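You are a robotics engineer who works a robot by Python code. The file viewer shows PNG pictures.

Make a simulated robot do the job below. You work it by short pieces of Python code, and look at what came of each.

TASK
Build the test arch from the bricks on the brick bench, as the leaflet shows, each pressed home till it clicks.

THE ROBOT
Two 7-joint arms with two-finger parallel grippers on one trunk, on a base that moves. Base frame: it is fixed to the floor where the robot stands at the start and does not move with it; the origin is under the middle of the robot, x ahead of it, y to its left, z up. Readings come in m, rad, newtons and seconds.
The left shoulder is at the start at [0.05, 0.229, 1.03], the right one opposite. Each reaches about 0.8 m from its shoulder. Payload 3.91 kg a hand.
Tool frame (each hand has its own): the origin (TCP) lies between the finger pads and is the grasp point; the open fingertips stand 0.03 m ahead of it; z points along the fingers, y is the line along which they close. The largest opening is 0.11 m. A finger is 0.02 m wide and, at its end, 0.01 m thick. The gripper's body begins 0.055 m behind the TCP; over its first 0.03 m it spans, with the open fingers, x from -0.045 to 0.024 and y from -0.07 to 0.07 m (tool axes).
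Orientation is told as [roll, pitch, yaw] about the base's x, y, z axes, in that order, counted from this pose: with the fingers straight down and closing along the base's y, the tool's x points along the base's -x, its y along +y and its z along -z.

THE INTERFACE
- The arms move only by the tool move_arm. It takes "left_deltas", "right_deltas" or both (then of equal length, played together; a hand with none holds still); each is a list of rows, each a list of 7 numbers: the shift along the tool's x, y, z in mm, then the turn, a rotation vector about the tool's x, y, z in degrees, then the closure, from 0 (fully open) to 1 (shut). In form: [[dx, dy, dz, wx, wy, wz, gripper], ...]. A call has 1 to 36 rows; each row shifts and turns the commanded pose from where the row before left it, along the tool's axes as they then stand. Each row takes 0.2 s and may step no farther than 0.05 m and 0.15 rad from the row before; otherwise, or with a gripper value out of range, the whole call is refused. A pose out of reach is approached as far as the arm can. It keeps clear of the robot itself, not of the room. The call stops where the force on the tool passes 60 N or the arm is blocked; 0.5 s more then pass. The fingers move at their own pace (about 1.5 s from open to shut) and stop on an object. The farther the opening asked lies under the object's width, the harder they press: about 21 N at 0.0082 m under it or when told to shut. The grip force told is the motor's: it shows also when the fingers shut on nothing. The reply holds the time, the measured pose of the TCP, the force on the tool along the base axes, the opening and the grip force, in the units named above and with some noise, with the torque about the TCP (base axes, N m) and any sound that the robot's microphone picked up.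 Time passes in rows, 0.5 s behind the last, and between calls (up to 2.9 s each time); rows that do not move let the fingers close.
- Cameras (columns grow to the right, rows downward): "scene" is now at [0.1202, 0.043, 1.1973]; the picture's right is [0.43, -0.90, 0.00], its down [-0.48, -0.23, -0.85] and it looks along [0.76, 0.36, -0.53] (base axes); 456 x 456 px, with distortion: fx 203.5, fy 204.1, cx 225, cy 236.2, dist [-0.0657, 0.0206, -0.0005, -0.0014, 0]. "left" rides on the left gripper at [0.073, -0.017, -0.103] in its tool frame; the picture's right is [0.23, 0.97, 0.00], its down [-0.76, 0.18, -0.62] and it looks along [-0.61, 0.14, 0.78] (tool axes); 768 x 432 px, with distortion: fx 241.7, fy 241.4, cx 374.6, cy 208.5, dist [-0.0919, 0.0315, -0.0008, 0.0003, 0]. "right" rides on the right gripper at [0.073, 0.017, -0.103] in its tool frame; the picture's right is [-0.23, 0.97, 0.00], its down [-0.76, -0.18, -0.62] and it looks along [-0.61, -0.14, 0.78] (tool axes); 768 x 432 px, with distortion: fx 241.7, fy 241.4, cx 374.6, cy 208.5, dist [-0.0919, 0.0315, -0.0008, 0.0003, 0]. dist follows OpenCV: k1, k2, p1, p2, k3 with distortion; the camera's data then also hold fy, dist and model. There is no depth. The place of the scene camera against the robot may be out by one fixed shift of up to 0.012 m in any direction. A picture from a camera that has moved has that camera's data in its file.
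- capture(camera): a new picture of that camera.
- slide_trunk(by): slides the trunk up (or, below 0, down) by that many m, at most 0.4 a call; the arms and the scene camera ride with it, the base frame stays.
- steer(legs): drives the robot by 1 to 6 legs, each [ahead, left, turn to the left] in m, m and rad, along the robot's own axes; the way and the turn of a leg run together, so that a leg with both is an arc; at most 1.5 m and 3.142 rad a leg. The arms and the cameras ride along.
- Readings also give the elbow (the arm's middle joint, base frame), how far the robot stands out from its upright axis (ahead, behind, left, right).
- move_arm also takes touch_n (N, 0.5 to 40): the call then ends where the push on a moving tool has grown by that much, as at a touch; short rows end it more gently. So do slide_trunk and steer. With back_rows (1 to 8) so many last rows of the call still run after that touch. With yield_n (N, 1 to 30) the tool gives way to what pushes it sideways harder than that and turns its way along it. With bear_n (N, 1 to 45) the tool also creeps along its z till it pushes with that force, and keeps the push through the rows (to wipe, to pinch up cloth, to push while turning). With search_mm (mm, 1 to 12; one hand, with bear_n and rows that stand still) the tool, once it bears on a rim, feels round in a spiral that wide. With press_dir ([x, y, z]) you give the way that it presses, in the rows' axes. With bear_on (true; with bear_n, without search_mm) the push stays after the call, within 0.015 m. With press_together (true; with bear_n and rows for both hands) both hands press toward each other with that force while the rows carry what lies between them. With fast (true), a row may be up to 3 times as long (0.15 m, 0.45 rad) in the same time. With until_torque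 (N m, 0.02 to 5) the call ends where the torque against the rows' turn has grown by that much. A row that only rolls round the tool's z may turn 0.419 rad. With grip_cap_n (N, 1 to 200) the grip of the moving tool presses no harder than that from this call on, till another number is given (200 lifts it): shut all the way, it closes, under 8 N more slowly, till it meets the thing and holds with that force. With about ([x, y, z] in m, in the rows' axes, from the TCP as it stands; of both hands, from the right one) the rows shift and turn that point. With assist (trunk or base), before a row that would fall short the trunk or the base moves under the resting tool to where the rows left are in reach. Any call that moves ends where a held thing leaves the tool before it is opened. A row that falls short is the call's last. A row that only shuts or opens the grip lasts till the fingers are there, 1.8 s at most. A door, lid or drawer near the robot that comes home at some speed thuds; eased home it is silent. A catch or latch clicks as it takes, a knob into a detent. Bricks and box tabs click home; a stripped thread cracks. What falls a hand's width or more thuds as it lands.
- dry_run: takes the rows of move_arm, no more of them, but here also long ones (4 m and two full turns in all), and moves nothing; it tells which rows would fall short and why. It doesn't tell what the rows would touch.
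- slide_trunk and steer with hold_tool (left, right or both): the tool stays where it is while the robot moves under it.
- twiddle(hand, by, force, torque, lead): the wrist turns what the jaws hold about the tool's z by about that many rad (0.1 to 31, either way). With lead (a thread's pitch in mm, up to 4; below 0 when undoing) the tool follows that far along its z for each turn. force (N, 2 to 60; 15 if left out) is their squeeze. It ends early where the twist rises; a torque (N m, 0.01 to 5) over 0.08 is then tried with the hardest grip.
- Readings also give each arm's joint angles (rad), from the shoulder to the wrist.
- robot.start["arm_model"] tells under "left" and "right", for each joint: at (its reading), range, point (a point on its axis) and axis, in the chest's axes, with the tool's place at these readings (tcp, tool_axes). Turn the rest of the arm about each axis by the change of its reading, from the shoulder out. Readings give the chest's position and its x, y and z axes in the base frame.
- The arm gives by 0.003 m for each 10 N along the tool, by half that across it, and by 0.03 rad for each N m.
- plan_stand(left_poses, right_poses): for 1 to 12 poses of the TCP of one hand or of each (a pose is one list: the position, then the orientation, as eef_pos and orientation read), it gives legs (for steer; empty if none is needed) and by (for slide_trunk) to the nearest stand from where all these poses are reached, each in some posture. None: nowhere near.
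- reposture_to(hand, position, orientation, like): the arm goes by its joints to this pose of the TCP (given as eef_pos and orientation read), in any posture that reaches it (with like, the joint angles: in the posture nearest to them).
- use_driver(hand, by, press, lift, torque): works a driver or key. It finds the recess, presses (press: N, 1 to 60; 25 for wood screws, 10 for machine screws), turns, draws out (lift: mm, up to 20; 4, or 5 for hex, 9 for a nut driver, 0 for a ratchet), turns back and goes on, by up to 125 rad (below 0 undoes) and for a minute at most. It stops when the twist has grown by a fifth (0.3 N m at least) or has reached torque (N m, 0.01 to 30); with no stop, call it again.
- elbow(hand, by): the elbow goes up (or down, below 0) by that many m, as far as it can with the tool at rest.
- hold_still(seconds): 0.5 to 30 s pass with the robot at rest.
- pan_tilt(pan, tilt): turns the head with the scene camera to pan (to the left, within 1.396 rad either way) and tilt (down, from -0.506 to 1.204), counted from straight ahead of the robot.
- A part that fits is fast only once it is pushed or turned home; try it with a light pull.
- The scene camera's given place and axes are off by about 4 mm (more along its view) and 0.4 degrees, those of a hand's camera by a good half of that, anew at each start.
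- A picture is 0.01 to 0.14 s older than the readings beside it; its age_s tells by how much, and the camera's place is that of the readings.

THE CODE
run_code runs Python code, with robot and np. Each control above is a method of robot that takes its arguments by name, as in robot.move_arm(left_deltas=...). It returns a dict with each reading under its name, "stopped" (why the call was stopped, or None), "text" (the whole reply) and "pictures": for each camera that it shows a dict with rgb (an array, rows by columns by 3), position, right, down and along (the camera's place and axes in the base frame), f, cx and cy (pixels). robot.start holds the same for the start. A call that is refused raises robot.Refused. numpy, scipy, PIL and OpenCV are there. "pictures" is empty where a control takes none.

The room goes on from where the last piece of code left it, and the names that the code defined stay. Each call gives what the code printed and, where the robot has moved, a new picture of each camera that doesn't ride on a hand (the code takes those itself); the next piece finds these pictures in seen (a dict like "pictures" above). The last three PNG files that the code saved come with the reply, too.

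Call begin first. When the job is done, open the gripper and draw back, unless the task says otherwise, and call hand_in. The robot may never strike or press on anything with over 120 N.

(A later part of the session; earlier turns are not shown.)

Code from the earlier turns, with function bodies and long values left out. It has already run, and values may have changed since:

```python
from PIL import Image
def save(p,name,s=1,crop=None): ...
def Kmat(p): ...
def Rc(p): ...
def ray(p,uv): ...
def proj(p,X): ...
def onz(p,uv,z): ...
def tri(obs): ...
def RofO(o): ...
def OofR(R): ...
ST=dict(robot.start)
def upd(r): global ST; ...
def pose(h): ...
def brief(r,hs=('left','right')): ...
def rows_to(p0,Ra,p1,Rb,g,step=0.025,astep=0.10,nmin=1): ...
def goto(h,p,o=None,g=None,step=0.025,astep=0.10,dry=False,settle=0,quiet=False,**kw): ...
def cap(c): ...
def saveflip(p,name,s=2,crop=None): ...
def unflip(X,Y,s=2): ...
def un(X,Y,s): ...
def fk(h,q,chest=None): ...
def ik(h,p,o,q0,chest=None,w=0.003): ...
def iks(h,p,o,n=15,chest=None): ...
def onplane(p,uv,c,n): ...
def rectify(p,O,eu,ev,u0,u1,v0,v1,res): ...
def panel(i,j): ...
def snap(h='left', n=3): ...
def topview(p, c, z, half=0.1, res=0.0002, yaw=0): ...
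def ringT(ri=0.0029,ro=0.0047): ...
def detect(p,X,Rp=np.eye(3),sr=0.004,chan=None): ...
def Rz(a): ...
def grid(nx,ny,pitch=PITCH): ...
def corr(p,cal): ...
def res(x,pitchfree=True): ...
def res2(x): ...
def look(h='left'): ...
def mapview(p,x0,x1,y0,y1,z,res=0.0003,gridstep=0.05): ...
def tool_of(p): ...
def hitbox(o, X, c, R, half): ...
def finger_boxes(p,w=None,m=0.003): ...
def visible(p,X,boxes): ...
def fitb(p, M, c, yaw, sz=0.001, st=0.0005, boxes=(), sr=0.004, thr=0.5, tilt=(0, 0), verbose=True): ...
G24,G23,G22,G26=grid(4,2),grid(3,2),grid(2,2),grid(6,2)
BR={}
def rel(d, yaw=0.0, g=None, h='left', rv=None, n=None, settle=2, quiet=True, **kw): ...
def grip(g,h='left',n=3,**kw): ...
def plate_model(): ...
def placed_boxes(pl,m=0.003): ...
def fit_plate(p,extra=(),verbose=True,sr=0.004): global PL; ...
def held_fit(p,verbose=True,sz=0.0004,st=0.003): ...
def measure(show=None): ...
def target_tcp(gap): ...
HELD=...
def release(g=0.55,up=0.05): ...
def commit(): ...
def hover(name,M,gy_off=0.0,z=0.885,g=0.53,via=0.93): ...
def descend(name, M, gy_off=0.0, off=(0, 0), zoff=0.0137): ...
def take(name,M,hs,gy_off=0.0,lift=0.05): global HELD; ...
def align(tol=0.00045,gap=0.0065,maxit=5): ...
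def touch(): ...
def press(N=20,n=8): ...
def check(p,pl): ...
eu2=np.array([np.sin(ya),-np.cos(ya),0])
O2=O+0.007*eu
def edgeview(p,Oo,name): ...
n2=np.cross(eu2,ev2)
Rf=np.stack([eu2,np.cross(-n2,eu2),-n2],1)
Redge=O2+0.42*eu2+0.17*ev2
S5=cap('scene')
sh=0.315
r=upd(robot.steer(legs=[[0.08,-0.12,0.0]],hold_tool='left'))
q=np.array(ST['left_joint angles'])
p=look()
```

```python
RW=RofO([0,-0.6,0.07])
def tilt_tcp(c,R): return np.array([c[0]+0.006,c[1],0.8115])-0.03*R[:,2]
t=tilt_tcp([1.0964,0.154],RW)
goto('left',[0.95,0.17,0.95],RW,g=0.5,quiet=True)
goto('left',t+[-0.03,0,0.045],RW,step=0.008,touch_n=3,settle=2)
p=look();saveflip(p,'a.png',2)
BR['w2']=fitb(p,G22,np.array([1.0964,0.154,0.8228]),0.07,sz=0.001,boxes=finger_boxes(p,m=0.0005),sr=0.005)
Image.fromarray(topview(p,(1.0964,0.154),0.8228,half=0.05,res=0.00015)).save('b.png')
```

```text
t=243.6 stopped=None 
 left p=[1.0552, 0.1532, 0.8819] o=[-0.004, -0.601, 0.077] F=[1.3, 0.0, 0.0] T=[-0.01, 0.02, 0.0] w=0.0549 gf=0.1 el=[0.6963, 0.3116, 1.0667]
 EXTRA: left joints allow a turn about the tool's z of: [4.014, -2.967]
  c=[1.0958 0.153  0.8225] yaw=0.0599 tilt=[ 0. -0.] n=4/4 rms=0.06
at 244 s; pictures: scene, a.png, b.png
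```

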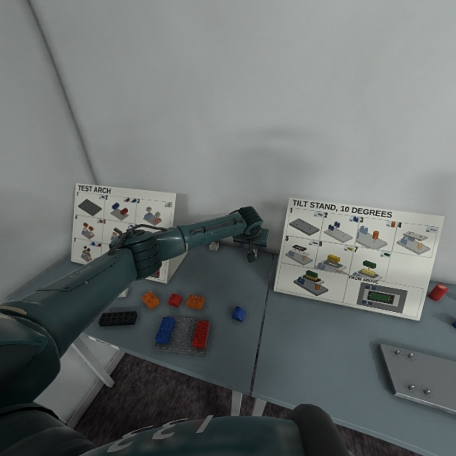

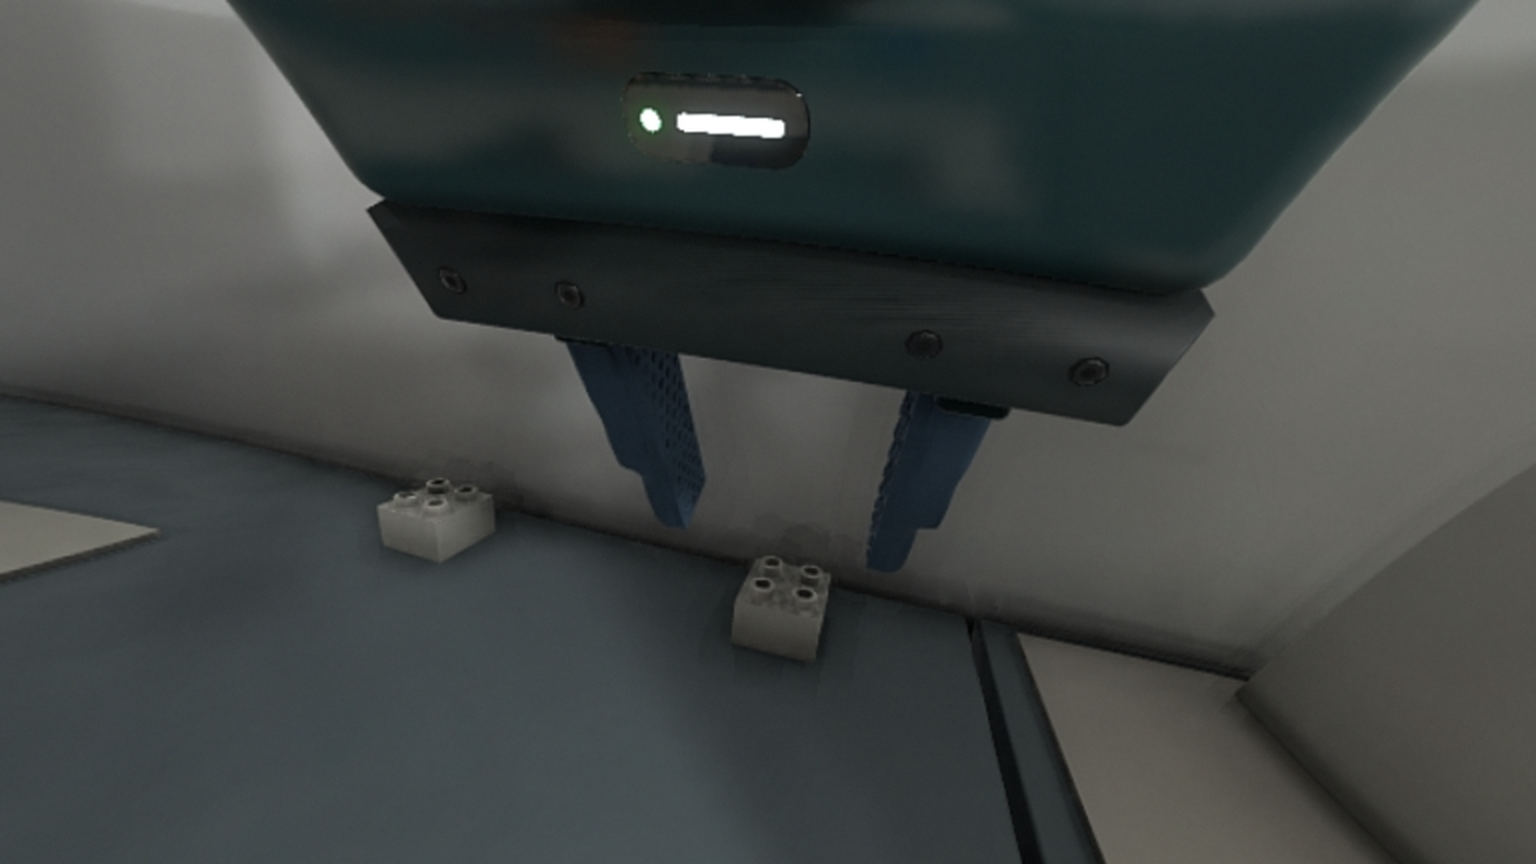

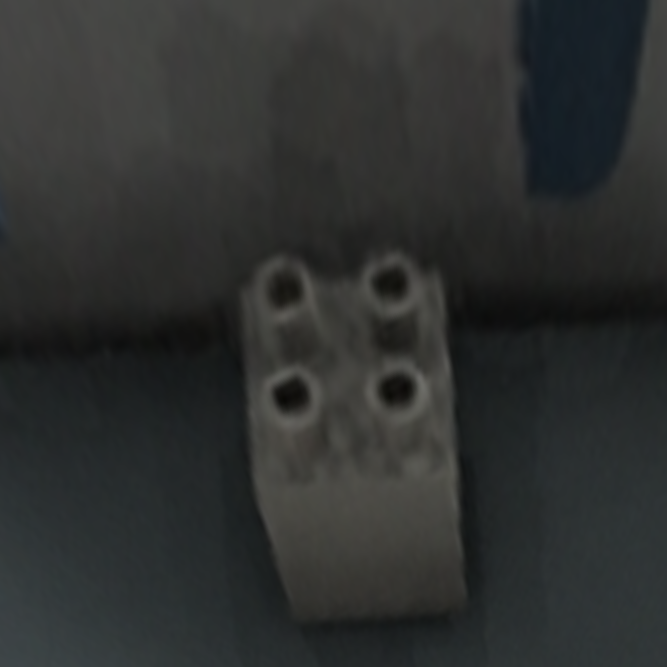

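```python
b=BR['w2'];RW=RofO([0,-0.6,b['yaw']]);t=tilt_tcp(b['c'],RW)
r=goto('left',t,RW,step=0.004,touch_n=3,settle=1)
p=look();saveflip(p,'a.png',2)
if not r['stopped']:
    grip(1.0);zg=pose('left')[0][2]
    rel([-0.015,0,0.03],quiet=False)
    p=look();saveflip(p,'b.png',2)
```

```text
t=246.9 stopped=None 
 left p=[1.0843, 0.153, 0.8364] o=[-0.001, -0.606, 0.058] F=[0.3, -0.5, 0.0] T=[0.01, -0.01, 0.05] w=0.0549 gf=0.1 el=[0.7044, 0.2556, 1.0552]
 EXTRA: left joints allow a turn about the tool's z of: [3.665, -2.443]
t=248.0 stopped=None 
 left p=[1.085, 0.1515, 0.837] o=[0.009, -0.605, 0.05] F=[-0.3, -0.7, 0.2] T=[0.0, 0.02, 0.0] w=0.0306 gf=21.2 el=[0.7037, 0.2521, 1.053]
 EXTRA: left joints allow a turn about the tool's z of: [3.665, -2.443]
t=249.1 stopped=None 
 left p=[1.0713, 0.1518, 0.8663] o=[0.007, -0.605, 0.05] F=[0.1, 0.0, -0.5] T=[0.02, -0.01, -0.03] w=0.0306 gf=21.2 el=[0.704, 0.2883, 1.0622]
 EXTRA: left joints allow a turn about the tool's z of: [3.84, -2.967]
at 249 s; pictures: scene, a.png, b.png
```

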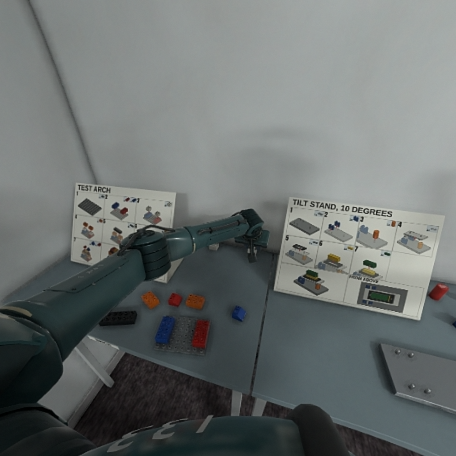

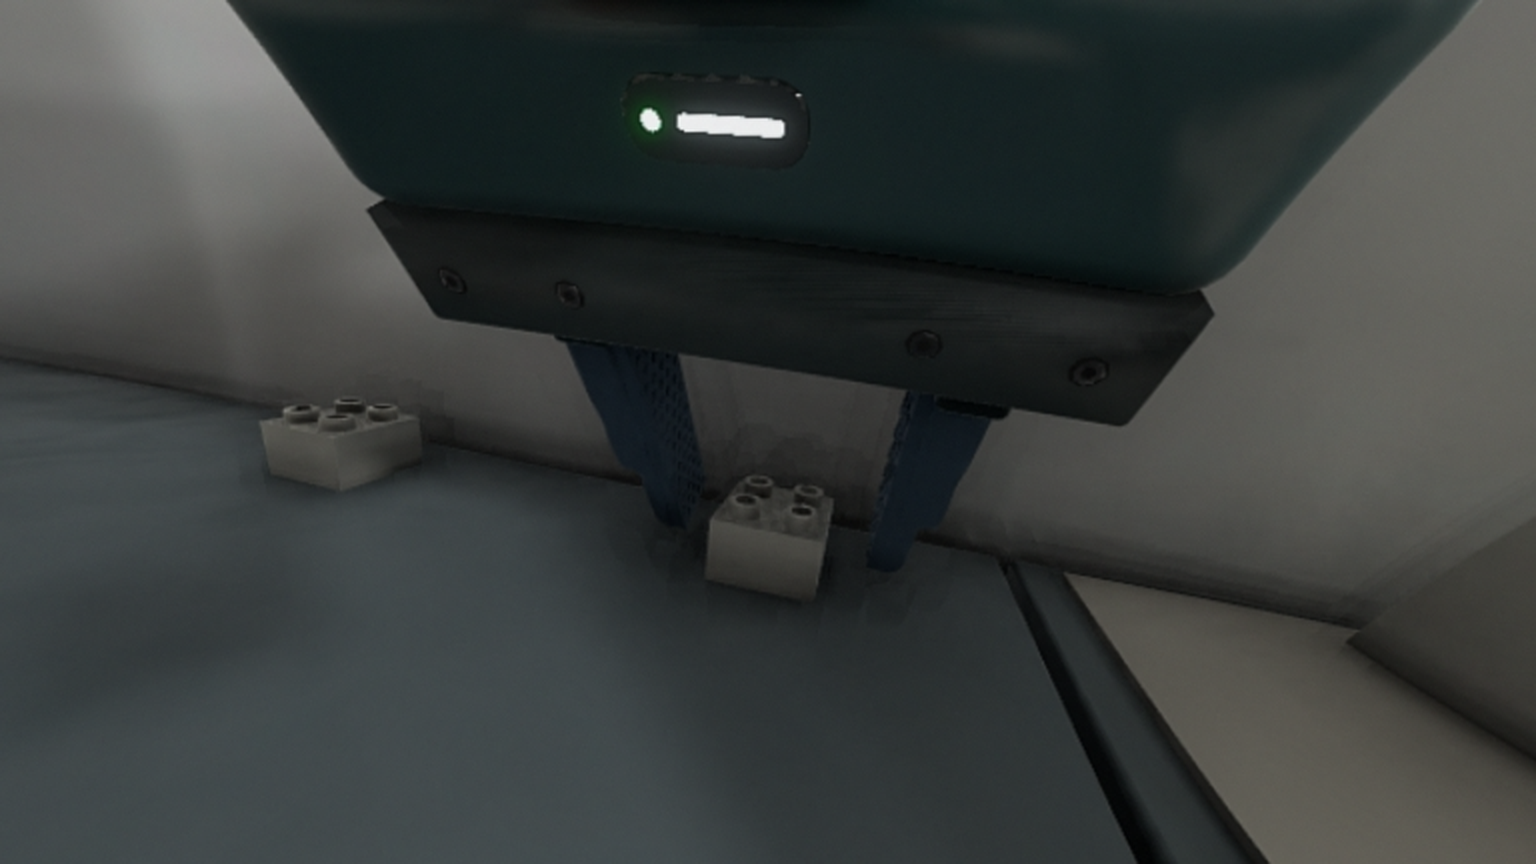

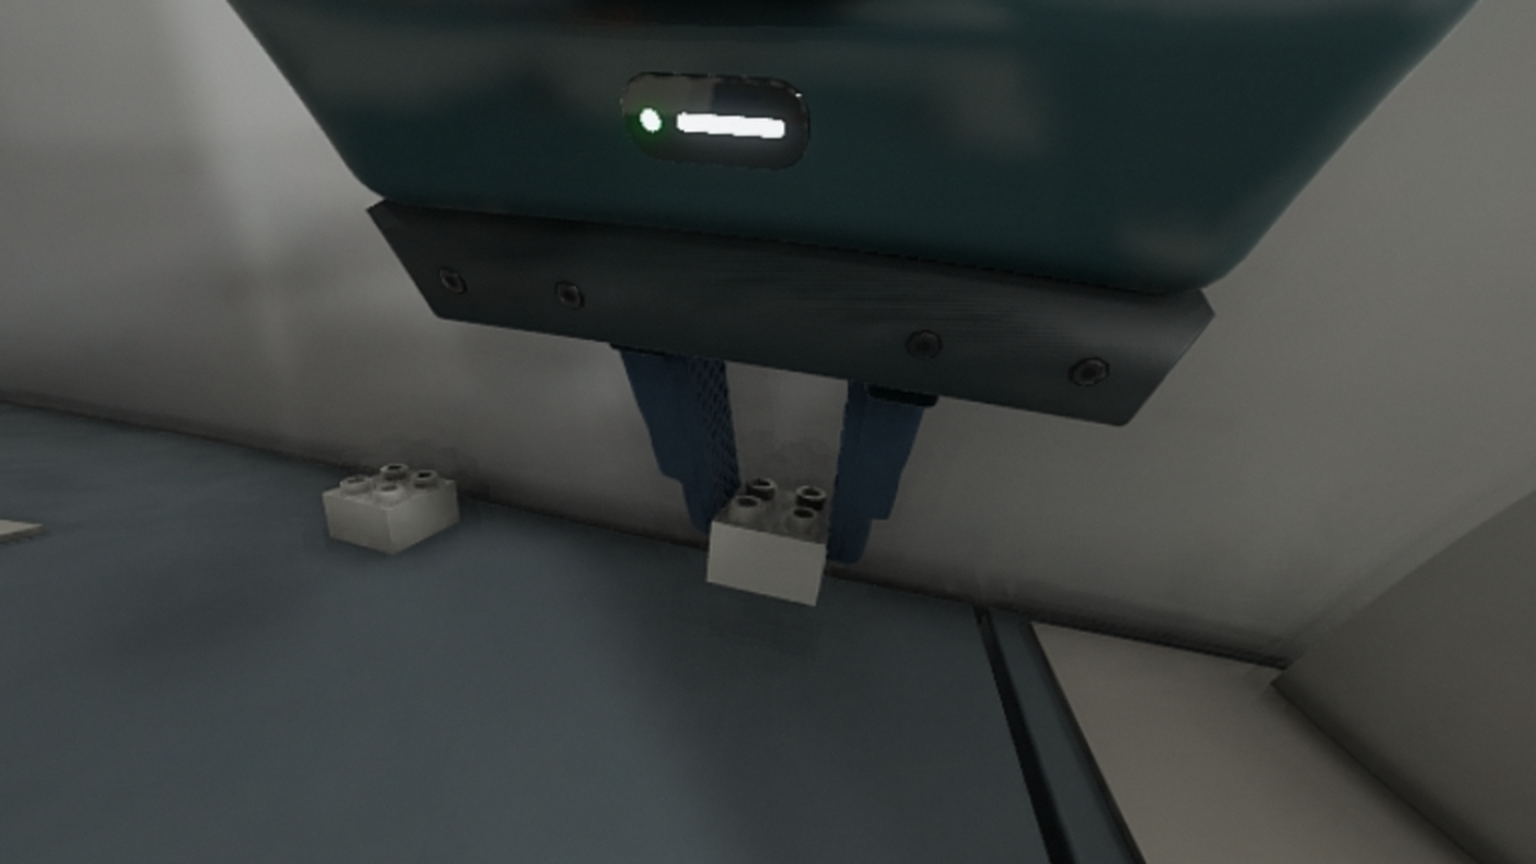

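```python
def setdown(xy,R,zg,g=0.5):
    goto('left',[xy[0],xy[1],zg+0.03],R,quiet=True,step=0.015)
    goto('left',[xy[0],xy[1],zg+0.006],R,quiet=True,step=0.008,settle=1)
    r=goto('left',[xy[0],xy[1],zg-0.005],R,step=0.001,touch_n=2.5)
    grip(g);rel([-0.005,0,0.05])
setdown((0.91,0.15),RofO([0,-0.6,0.06]),zg)
p=look();BR['w2']=fitb(p,G22,np.array([0.921,0.151,0.8228]),0.06,sz=0.001,boxes=finger_boxes(p,m=0.0005),sr=0.005)
saveflip(p,'b.png',2)
RW=RofO([0,-0.6,0.07]);t=tilt_tcp([1.0864,0.3136],RW)
goto('left',[1.03,0.24,0.89],RW,quiet=True,step=0.015)
goto('left',t+[-0.025,-0.02,0.045],RW,step=0.006,touch_n=2.5,settle=2)
p=look();saveflip(p,'a.png',2)
BR['w1']=fitb(p,G22,np.array([1.0864,0.3136,0.8228]),0.07,sz=0.001,boxes=finger_boxes(p,m=0.0005),sr=0.005)
save(cap('scene'),'c.png',5,(80,150,320,350))
```

```text
t=255.8 stopped=stopped in row 10 (left hand): the force on the tool changed by as much as was asked; the commanded pose now lies on the row's line, as far along as the tool got 
 left p=[0.91, 0.1513, 0.8362] o=[-0.003, -0.603, 0.065] F=[-0.6, -0.5, 0.5] T=[0.01, -0.02, -0.02] w=0.0306 gf=21.1 el=[0.6474, 0.4, 1.0317]
 EXTRA: left joints allow a turn about the tool's z of: [4.887, -2.793] | stopped in row 10 (left hand): the force on the tool changed by as much as was asked; the commanded pose now lies on the row's line, as far along as the tool got
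t=256.9 stopped=None 
 left p=[0.9101, 0.1513, 0.8362] o=[-0.003, -0.603, 0.065] F=[0.5, -0.3, 0.2] T=[0.0, 0.04, -0.01] w=0.0545 gf=0.1 el=[0.6474, 0.4, 1.0317]
 EXTRA: left joints allow a turn about the tool's z of: [4.887, -2.793]
  c=[0.9208 0.1503 0.8232] yaw=0.0654 tilt=[-0.  0.] n=4/4 rms=0.13
t=263.8 stopped=None 
 left p=[1.0516, 0.2905, 0.8807] o=[-0.005, -0.601, 0.081] F=[0.2, -0.3, -1.0] T=[0.0, 0.02, 0.04] w=0.0545 gf=0.0 el=[0.6667, 0.391, 1.0645]
 EXTRA: left joints allow a turn about the tool's z of: [3.665, -3.491]
  c=[1.0862 0.3143 0.8227] yaw=0.0575 tilt=[ 0. -0.] n=4/4 rms=0.13
at 264 s; pictures: scene, b.png, a.png, c.png
```

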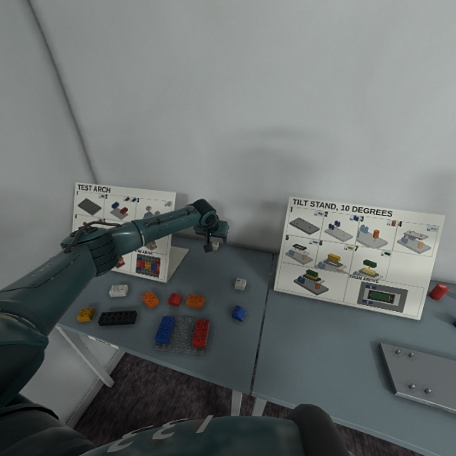

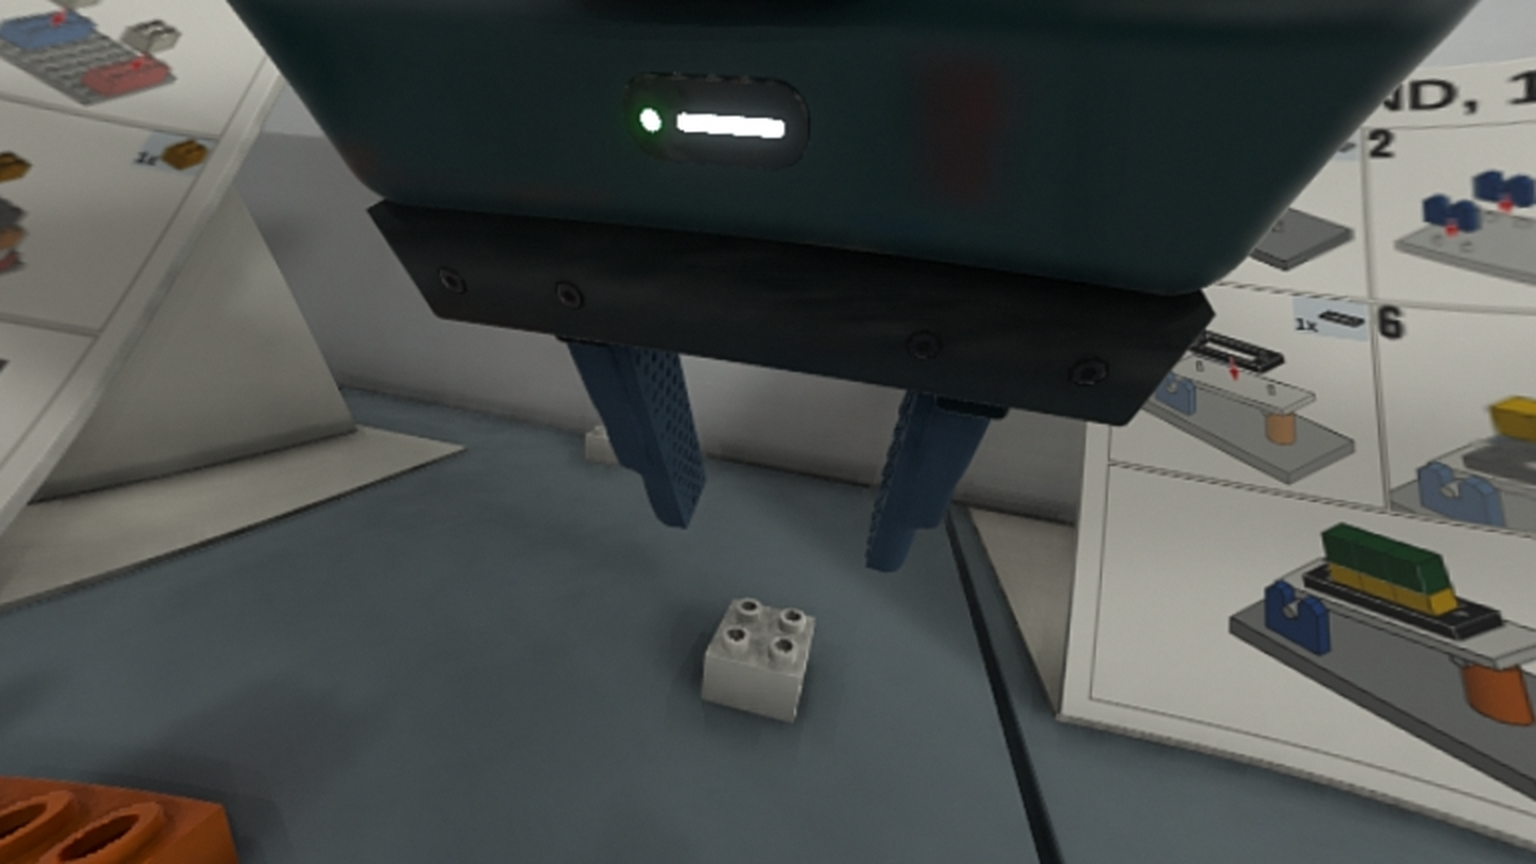

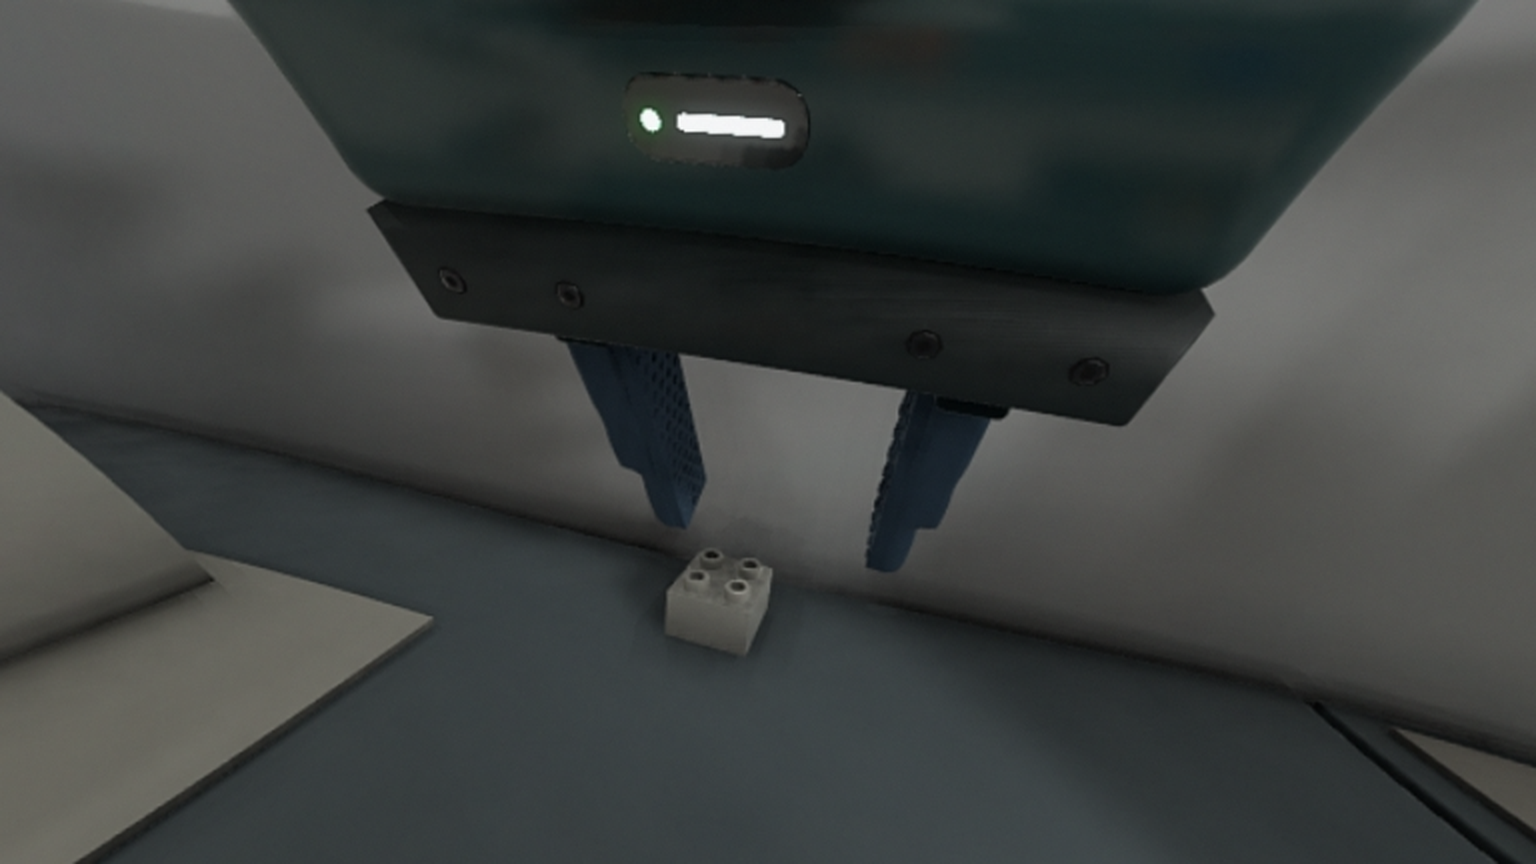

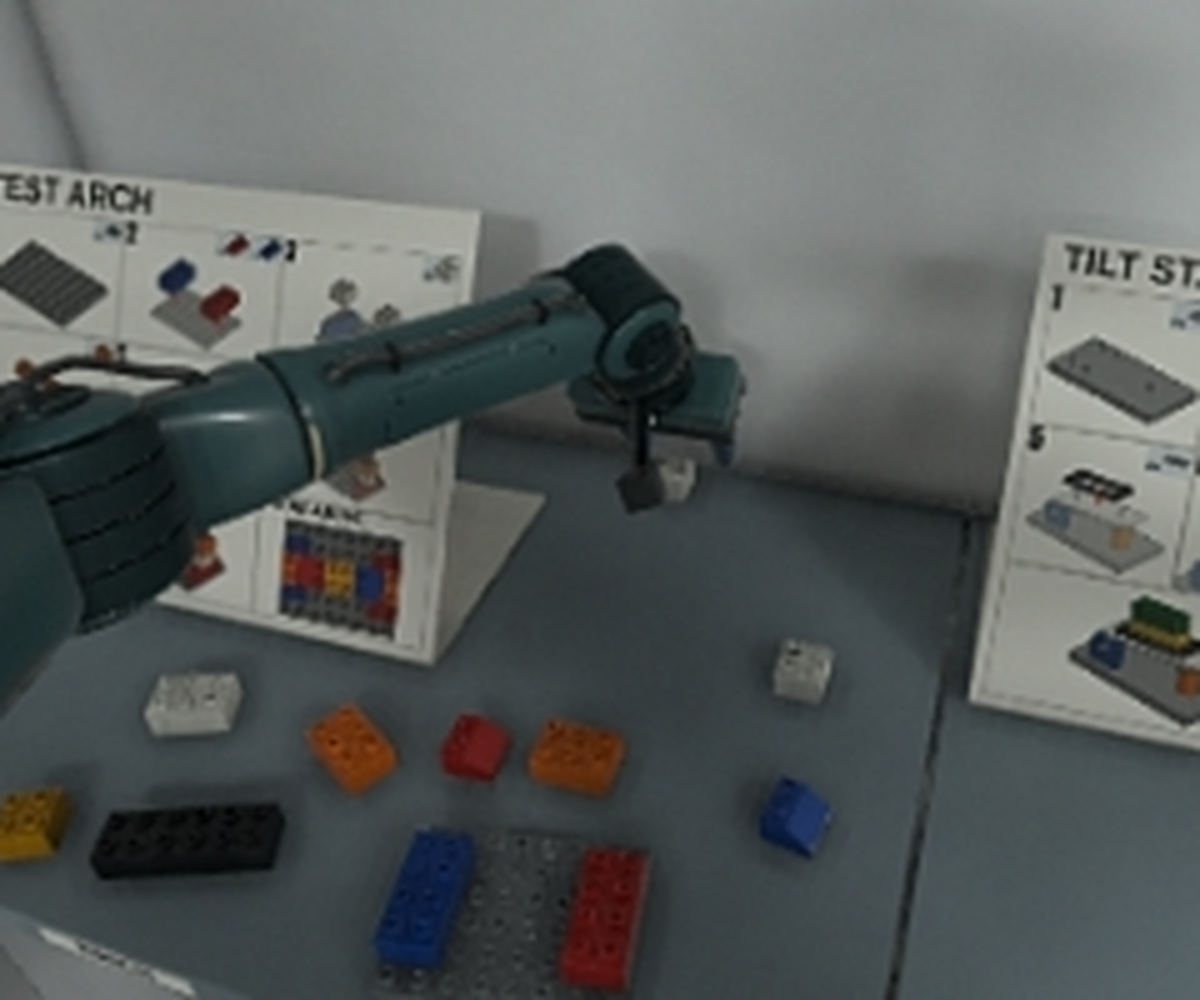

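```python
b=BR['w1'];RW=RofO([0,-0.6,b['yaw']]);t=tilt_tcp(b['c'],RW)
goto('left',t+[-0.012,-0.001,0.03],RW,step=0.004,touch_n=2.5,quiet=True)
r=goto('left',t,RW,step=0.004,touch_n=2.5,settle=1)
p=look();saveflip(p,'a.png',2)
if not r['stopped']:
    grip(1.0);zg=pose('left')[0][2]
    rel([-0.01,0,0.03],quiet=False)
    if 0.029<ST['left_gripper_width']<0.033:
        goto('left',[1.04,0.23,zg+0.03],RW,quiet=True,step=0.012)
        setdown((0.915,0.225),RofO([0,-0.6,0.06]),zg)
        p=look();BR['w1']=fitb(p,G22,np.array([0.926,0.226,0.8228]),0.06,sz=0.001,boxes=finger_boxes(p,m=0.0005),sr=0.005)
        saveflip(p,'b.png',2)
```

```text
t=268.2 stopped=None 
 left p=[1.0747, 0.315, 0.8359] o=[0.005, -0.597, 0.059] F=[-0.5, -0.4, -0.5] T=[0.0, 0.01, -0.01] w=0.0545 gf=0.1 el=[0.6792, 0.3555, 1.0537]
 EXTRA: left joints allow a turn about the tool's z of: [3.491, -2.793]
t=269.4 stopped=None 
 left p=[1.0746, 0.315, 0.8357] o=[0.007, -0.598, 0.058] F=[-0.2, -1.4, -0.2] T=[-0.05, 0.02, 0.01] w=0.0306 gf=21.0 el=[0.6792, 0.3555, 1.0537]
 EXTRA: left joints allow a turn about the tool's z of: [3.491, -2.793]
t=270.5 stopped=None 
 left p=[1.0647, 0.3147, 0.8658] o=[0.007, -0.598, 0.058] F=[-0.2, 0.6, -1.2] T=[0.0, 0.02, 0.03] w=0.0306 gf=21.3 el=[0.6714, 0.3814, 1.0615]
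 EXTRA: left joints allow a turn about the tool's z of: [3.491, -3.491]
t=278.1 stopped=stopped in row 9 (left hand): the force on the tool changed by as much as was asked; the commanded pose now lies on the row's line, as far along as the tool got 
 left p=[0.915, 0.2235, 0.8358] o=[0.0, -0.601, 0.065] F=[-0.2, -0.3, 0.2] T=[0.0, 0.03, -0.02] w=0.0306 gf=20.6 el=[0.6151, 0.4441, 1.0432]
 EXTRA: left joints allow a turn about the tool's z of: [4.712, -2.967] | stopped in row 9 (left hand): the force on the tool changed by as much as was asked; the commanded pose now lies on the row's line, as far along as the tool got
t=279.3 stopped=None 
 left p=[0.915, 0.2234, 0.8358] o=[0.0, -0.601, 0.065] F=[-0.2, -0.4, 0.3] T=[0.0, 0.0, 0.0] w=0.0548 gf=0.0 el=[0.6151, 0.4441, 1.0432]
 EXTRA: left joints allow a turn about the tool's z of: [4.712, -2.967]
  c=[0.9243 0.2242 0.8232] yaw=0.0604 tilt=[0. 0.] n=4/4 rms=0.07
at 281 s; pictures: scene, a.png, b.png
```

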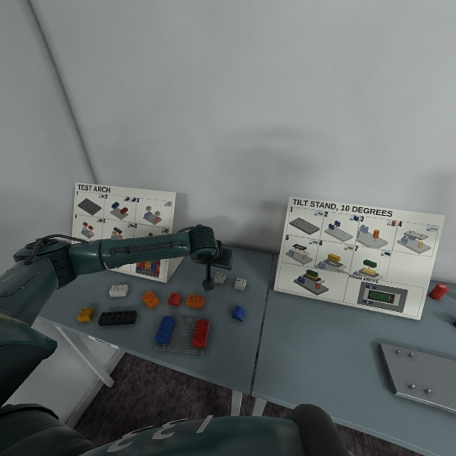

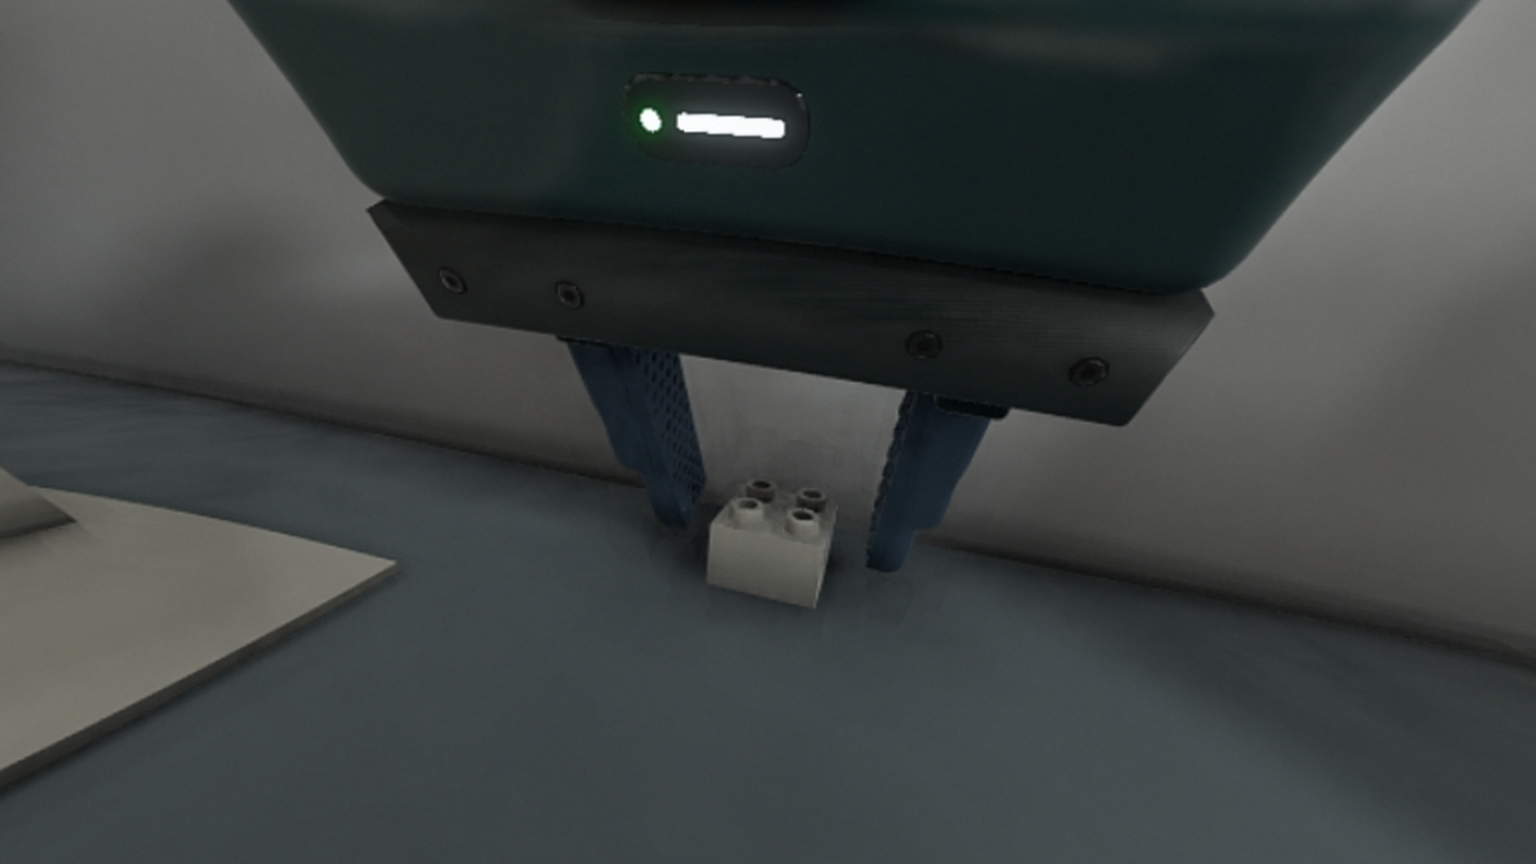

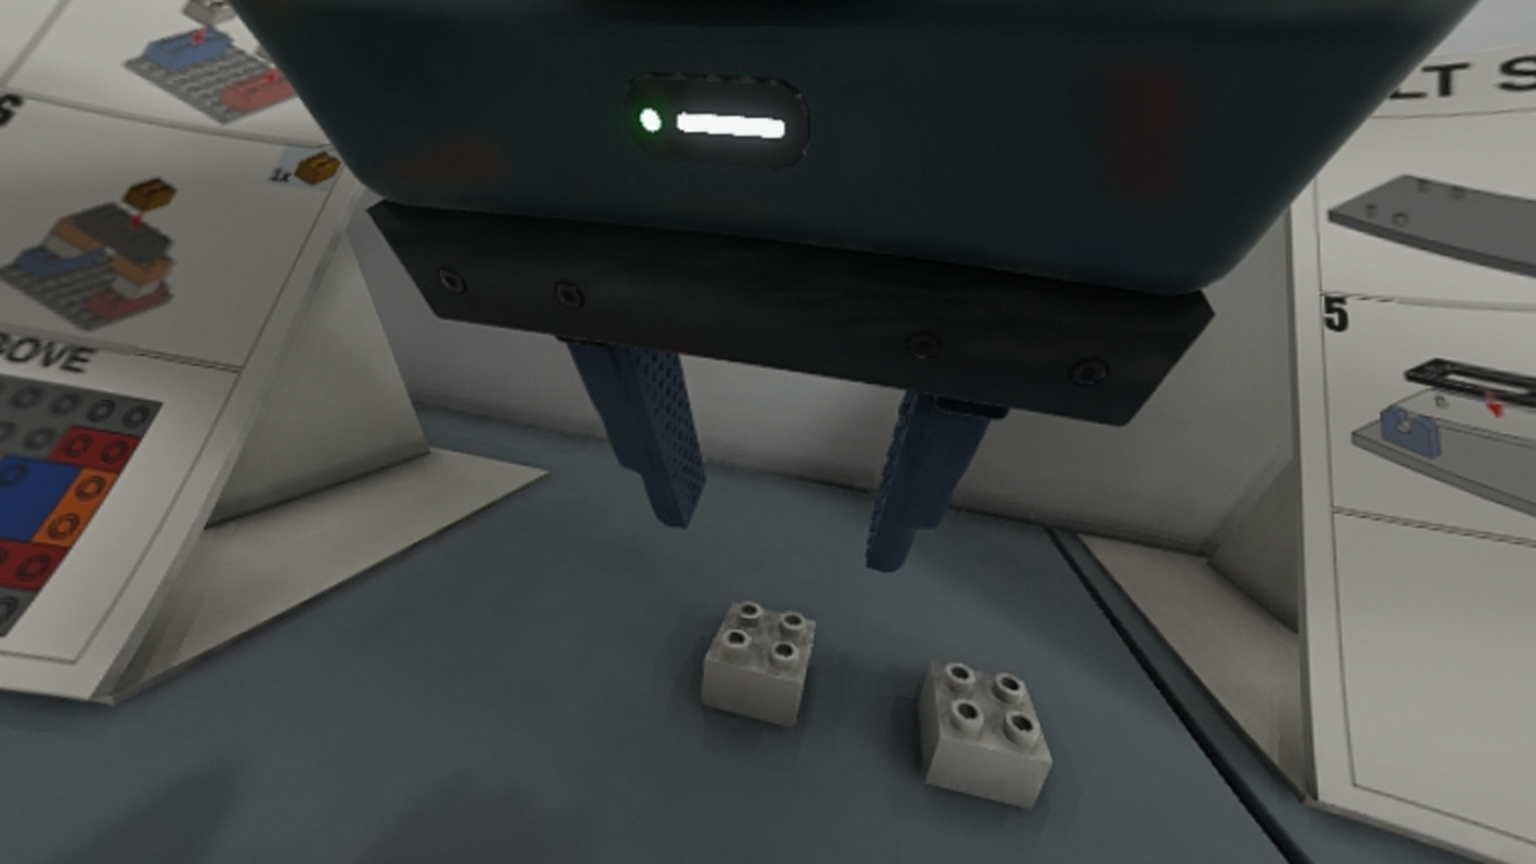

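```python
hover('w1',G22,via=0.91)
if descend('w1',G22): take('w1',G22,(0.016,0.016))
print(ST['left_joint angles'])
```

```text
t=284.6 stopped=None 
 left p=[0.9258, 0.2228, 0.8855] o=[0.003, -0.001, 0.055] F=[0.0, 0.2, -0.5] T=[0.03, 0.01, 0.0] w=0.0514 gf=0.0 el=[0.6705, 0.3857, 1.0744]
 EXTRA: left joints allow a turn about the tool's z of: [3.665, -2.269]
  c=[0.923  0.2237 0.8227] yaw=0.0632 tilt=[-0.  0.] n=4/4 rms=0.10
tool [0.9248 0.2224 0.885 ] [ 0.0037 -0.0017  0.0557]
  c=[0.923  0.2237 0.8227] yaw=0.0626 tilt=[-0.  0.] n=4/4 rms=0.10
 d [ -1.8   1.3 -48.6] rv [-3.8  1.5  6.9]
  c=[0.9235 0.2223 0.8224] yaw=0.0582 tilt=[ 0. -0.] n=4/4 rms=0.10
 d [ 0.5 -0.7 -0.1] rv [ 7.2  2.2 -4.7]
  c=[0.9235 0.2223 0.8224] yaw=0.0581 tilt=[ 0. -0.] n=4/4 rms=0.10
before grip [-0.44 -0.64 13.82] [0.923  0.223  0.8362]
t=288.3 stopped=None 
 left p=[0.9231, 0.2244, 0.8369] o=[-0.007, 0.003, 0.064] F=[0.2, 0.6, 0.2] T=[-0.06, 0.02, -0.01] w=0.0308 gf=21.8 el=[0.6687, 0.3802, 1.0584]
 EXTRA: left joints allow a turn about the tool's z of: [3.665, -3.142]
  c=[0.9234 0.2238 0.8731] yaw=0.0596 tilt=[-0.0092  0.0012] n=4/4 rms=0.32
in hand [-0.19 -0.48 13.8 ] w 0.0308
[1.286, 0.569, -1.312, 1.237, 1.319, -1.585, 0.7]
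at 290 s; pictures: scene, a.png
```

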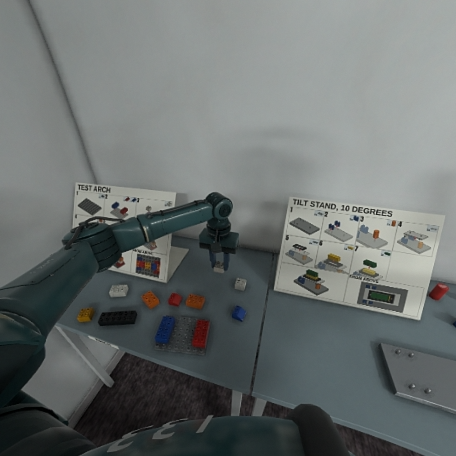

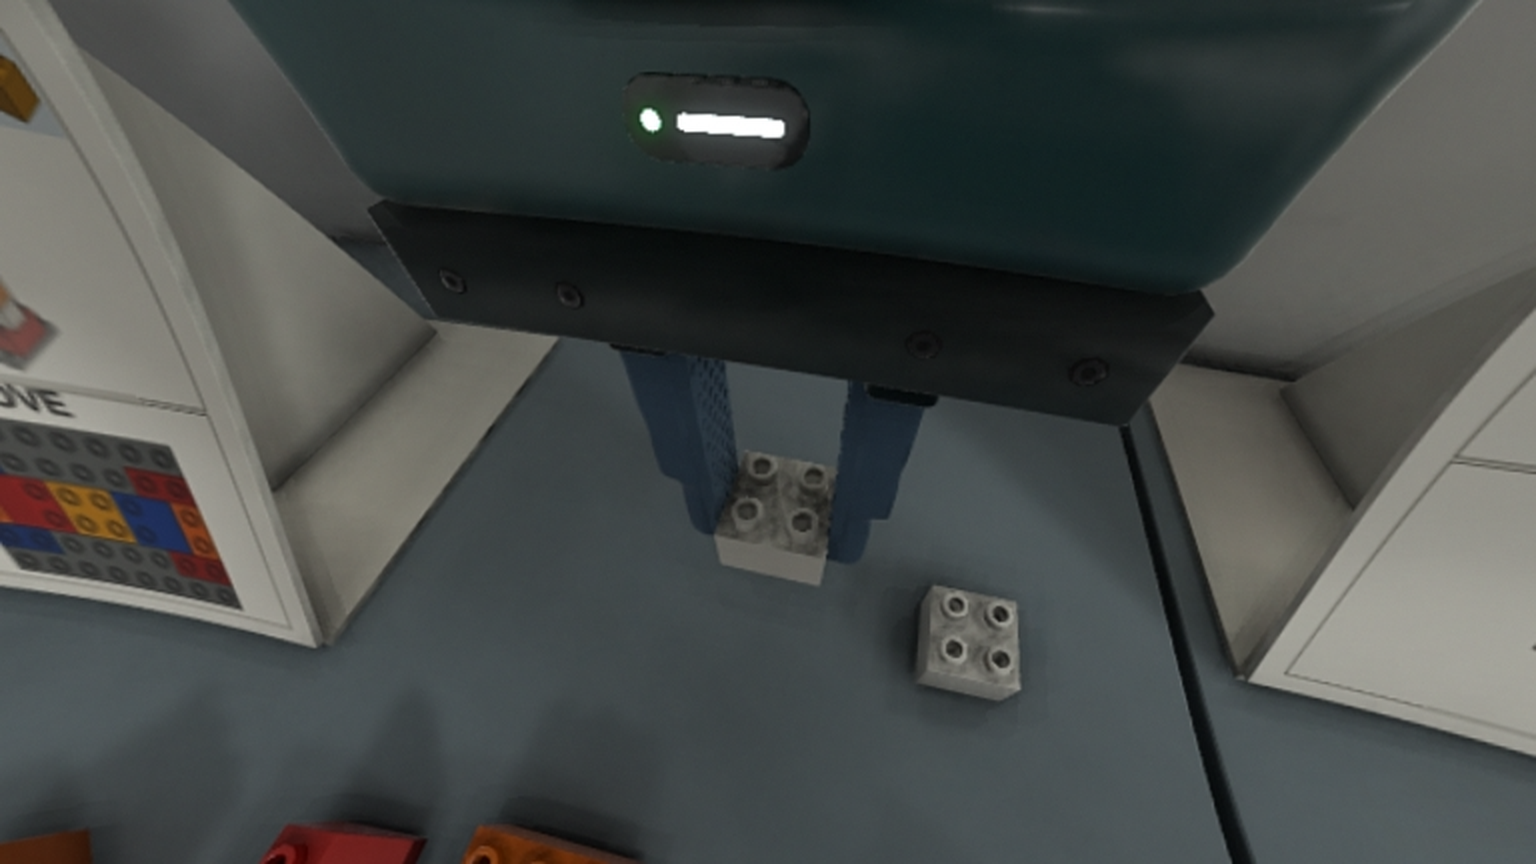

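```python
def bring(tc,layer,tyaw=0.0,via=0.045):
    HELD.update(tc=tc,layer=layer,tyaw=tyaw)
    pt,Rt=target_tcp(via);p0,_=pose('left')
    if p0[2]<pt[2]-0.003: goto('left',[p0[0],p0[1],pt[2]],quiet=True)
    r=goto('left',pt,Rt,quiet=True,astep=0.12)
    if r['stopped'] or 'reach' in r['text']: brief(r,('left',));return None
    pt,Rt=target_tcp(0.012);goto('left',pt,Rt,settle=3,step=0.008)
    print(ST['left_joint angles'])
    return align()
def touch_ok(maxit=3):
    for it in range(maxit):
        m=touch()
        if np.hypot(*m['e'][:2])<0.0006 or m['e'][2]<0.0039: break
        rel([-m['eb'][0]*0.8,-m['eb'][1]*0.8,0.0003],settle=3)
    return m
m=bring((0,0.048),2)
m=touch_ok()
```

```text
t=294.4 stopped=None 
 left p=[0.6942, 0.2881, 0.8716] o=[0.002, 0.002, 0.248] F=[-0.3, 0.3, 0.3] T=[0.0, -0.02, -0.01] w=0.0308 gf=20.6 el=[0.5125, 0.5236, 1.0924]
 EXTRA: left joints allow a turn about the tool's z of: [4.189, -1.745]
[1.009, 1.241, -1.279, 2.232, 1.285, -1.491, 1.225]
  c=[0.6933 0.2867 0.8571] yaw=0.2411 tilt=[0.0002 0.0025] n=4/4 rms=0.25
  c=[0.7045 0.2421 0.8087] yaw=0.2466 tilt=[-0.005   0.0002] n=33/48 rms=0.16
 err(plate frame) mm [-0.09 -2.2  10.14] rot mrad [ 5.1  2.3 -5.4] inhand [ 0.4  -0.54 13.89]
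  c=[0.6949 0.289  0.8525] yaw=0.2414 tilt=[0.0016 0.0016] n=4/4 rms=0.24
  c=[0.706  0.2431 0.8085] yaw=0.2469 tilt=[-0.0032 -0.0013] n=33/48 rms=0.15
 err(plate frame) mm [ 0.42 -0.75  5.74] rot mrad [ 4.7  2.9 -5.5] inhand [ 0.41 -0.54 13.87]
  c=[0.6933 0.2893 0.8521] yaw=0.2473 tilt=[ 0.0047 -0.005 ] n=4/4 rms=0.23
  c=[0.7055 0.2426 0.808 ] yaw=0.2454 tilt=[-0.0039 -0.0008] n=33/48 rms=0.14
 err(plate frame) mm [-0.35  0.33  5.96] rot mrad [ 8.7 -4.2  1.9] inhand [ 0.4  -0.52 13.89]
  c=[0.693  0.2883 0.8536] yaw=0.2499 tilt=[ 0.0033 -0.0043] n=4/4 rms=0.23
  c=[0.7048 0.2426 0.8096] yaw=0.2480 tilt=[-0.0056 -0.0001] n=33/48 rms=0.14
 err(plate frame) mm [-0.11 -0.88  5.85] rot mrad [ 9.  -4.2  1.9] inhand [ 0.4  -0.53 13.88]
  c=[0.6942 0.2892 0.8529] yaw=0.2483 tilt=[ 0.0029 -0.0058] n=4/4 rms=0.23
  c=[0.7065 0.2424 0.8089] yaw=0.2468 tilt=[-0.0051 -0.0016] n=33/48 rms=0.14
 err(plate frame) mm [-0.26  0.33  5.9 ] rot mrad [ 8.  -4.1  1.5] inhand [ 0.39 -0.52 13.9 ]
t=299.7 stopped=stopped in row 6 (left hand): the force on the tool changed by as much as was asked; the commanded pose now lies on the row's line, as far along as the tool got 
 left p=[0.6939, 0.2902, 0.8661] o=[0.004, -0.006, 0.257] F=[-0.6, 0.2, -0.8] T=[0.01, -0.01, -0.02] w=0.0308 gf=20.6 el=[0.5084, 0.5243, 1.0903]
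 EXTRA: left joints allow a turn about the tool's z of: [4.189, -1.745] | stopped in row 6 (left hand): the force on the tool changed by as much as was asked; the commanded pose now lies on the row's line, as far along as the tool got
  c=[0.6945 0.2896 0.8512] yaw=0.2480 tilt=[ 0.0035 -0.0059] n=4/4 rms=0.23
  c=[0.707  0.2437 0.8088] yaw=0.2515 tilt=[-0.0046 -0.0018] n=33/48 rms=0.15
 err(plate frame) mm [-0.52 -0.48  4.31] rot mrad [ 8.2 -4.1 -3.4] inhand [ 0.41 -0.53 13.88]
t=301.8 stopped=stopped in row 4 (left hand): the force on the tool changed by as much as was asked; the commanded pose now lies on the row's line, as far along as the tool got 
 left p=[0.6939, 0.2902, 0.8661] o=[0.004, -0.006, 0.257] F=[-0.6, 0.5, 0.3] T=[-0.02, -0.02, -0.04] w=0.0308 gf=21.2 el=[0.5084, 0.5243, 1.0903]
 EXTRA: left joints allow a turn about the tool's z of: [4.189, -1.745] | stopped in row 4 (left hand): the force on the tool changed by as much as was asked; the commanded pose now lies on the row's line, as far along as the tool got
  c=[0.6944 0.2896 0.8513] yaw=0.2483 tilt=[ 0.0037 -0.0064] n=4/4 rms=0.23
  c=[0.707  0.2437 0.8088] yaw=0.2520 tilt=[-0.0049 -0.0021] n=33/48 rms=0.15
 err(plate frame) mm [-0.53 -0.47  4.36] rot mrad [ 8.6 -4.3 -3.7] inhand [ 0.41 -0.53 13.88]
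t=304.0 stopped=stopped in row 4 (left hand): the force on the tool changed by as much as was asked; the commanded pose now lies on the row's line, as far along as the tool got 
 left p=[0.6955, 0.2904, 0.8656] o=[0.004, -0.006, 0.257] F=[0.0, 0.3, 0.2] T=[-0.01, 0.0, -0.02] w=0.0308 gf=20.7 el=[0.5101, 0.5252, 1.0924]
 EXTRA: left joints allow a turn about the tool's z of: [4.189, -1.745] | stopped in row 4 (left hand): the force on the tool changed by as much as was asked; the commanded pose now lies on the row's line, as far along as the tool got
  c=[0.6952 0.2904 0.8513] yaw=0.2480 tilt=[ 0.0035 -0.0057] n=4/4 rms=0.23
  c=[0.7078 0.2445 0.8089] yaw=0.2524 tilt=[-0.0053 -0.0008] n=33/48 rms=0.15
 err(plate frame) mm [-0.54 -0.45  4.33] rot mrad [ 8.7 -4.8 -4.4] inhand [ 0.41 -0.52 13.89]
at 305 s; pictures: scene, a.png
```

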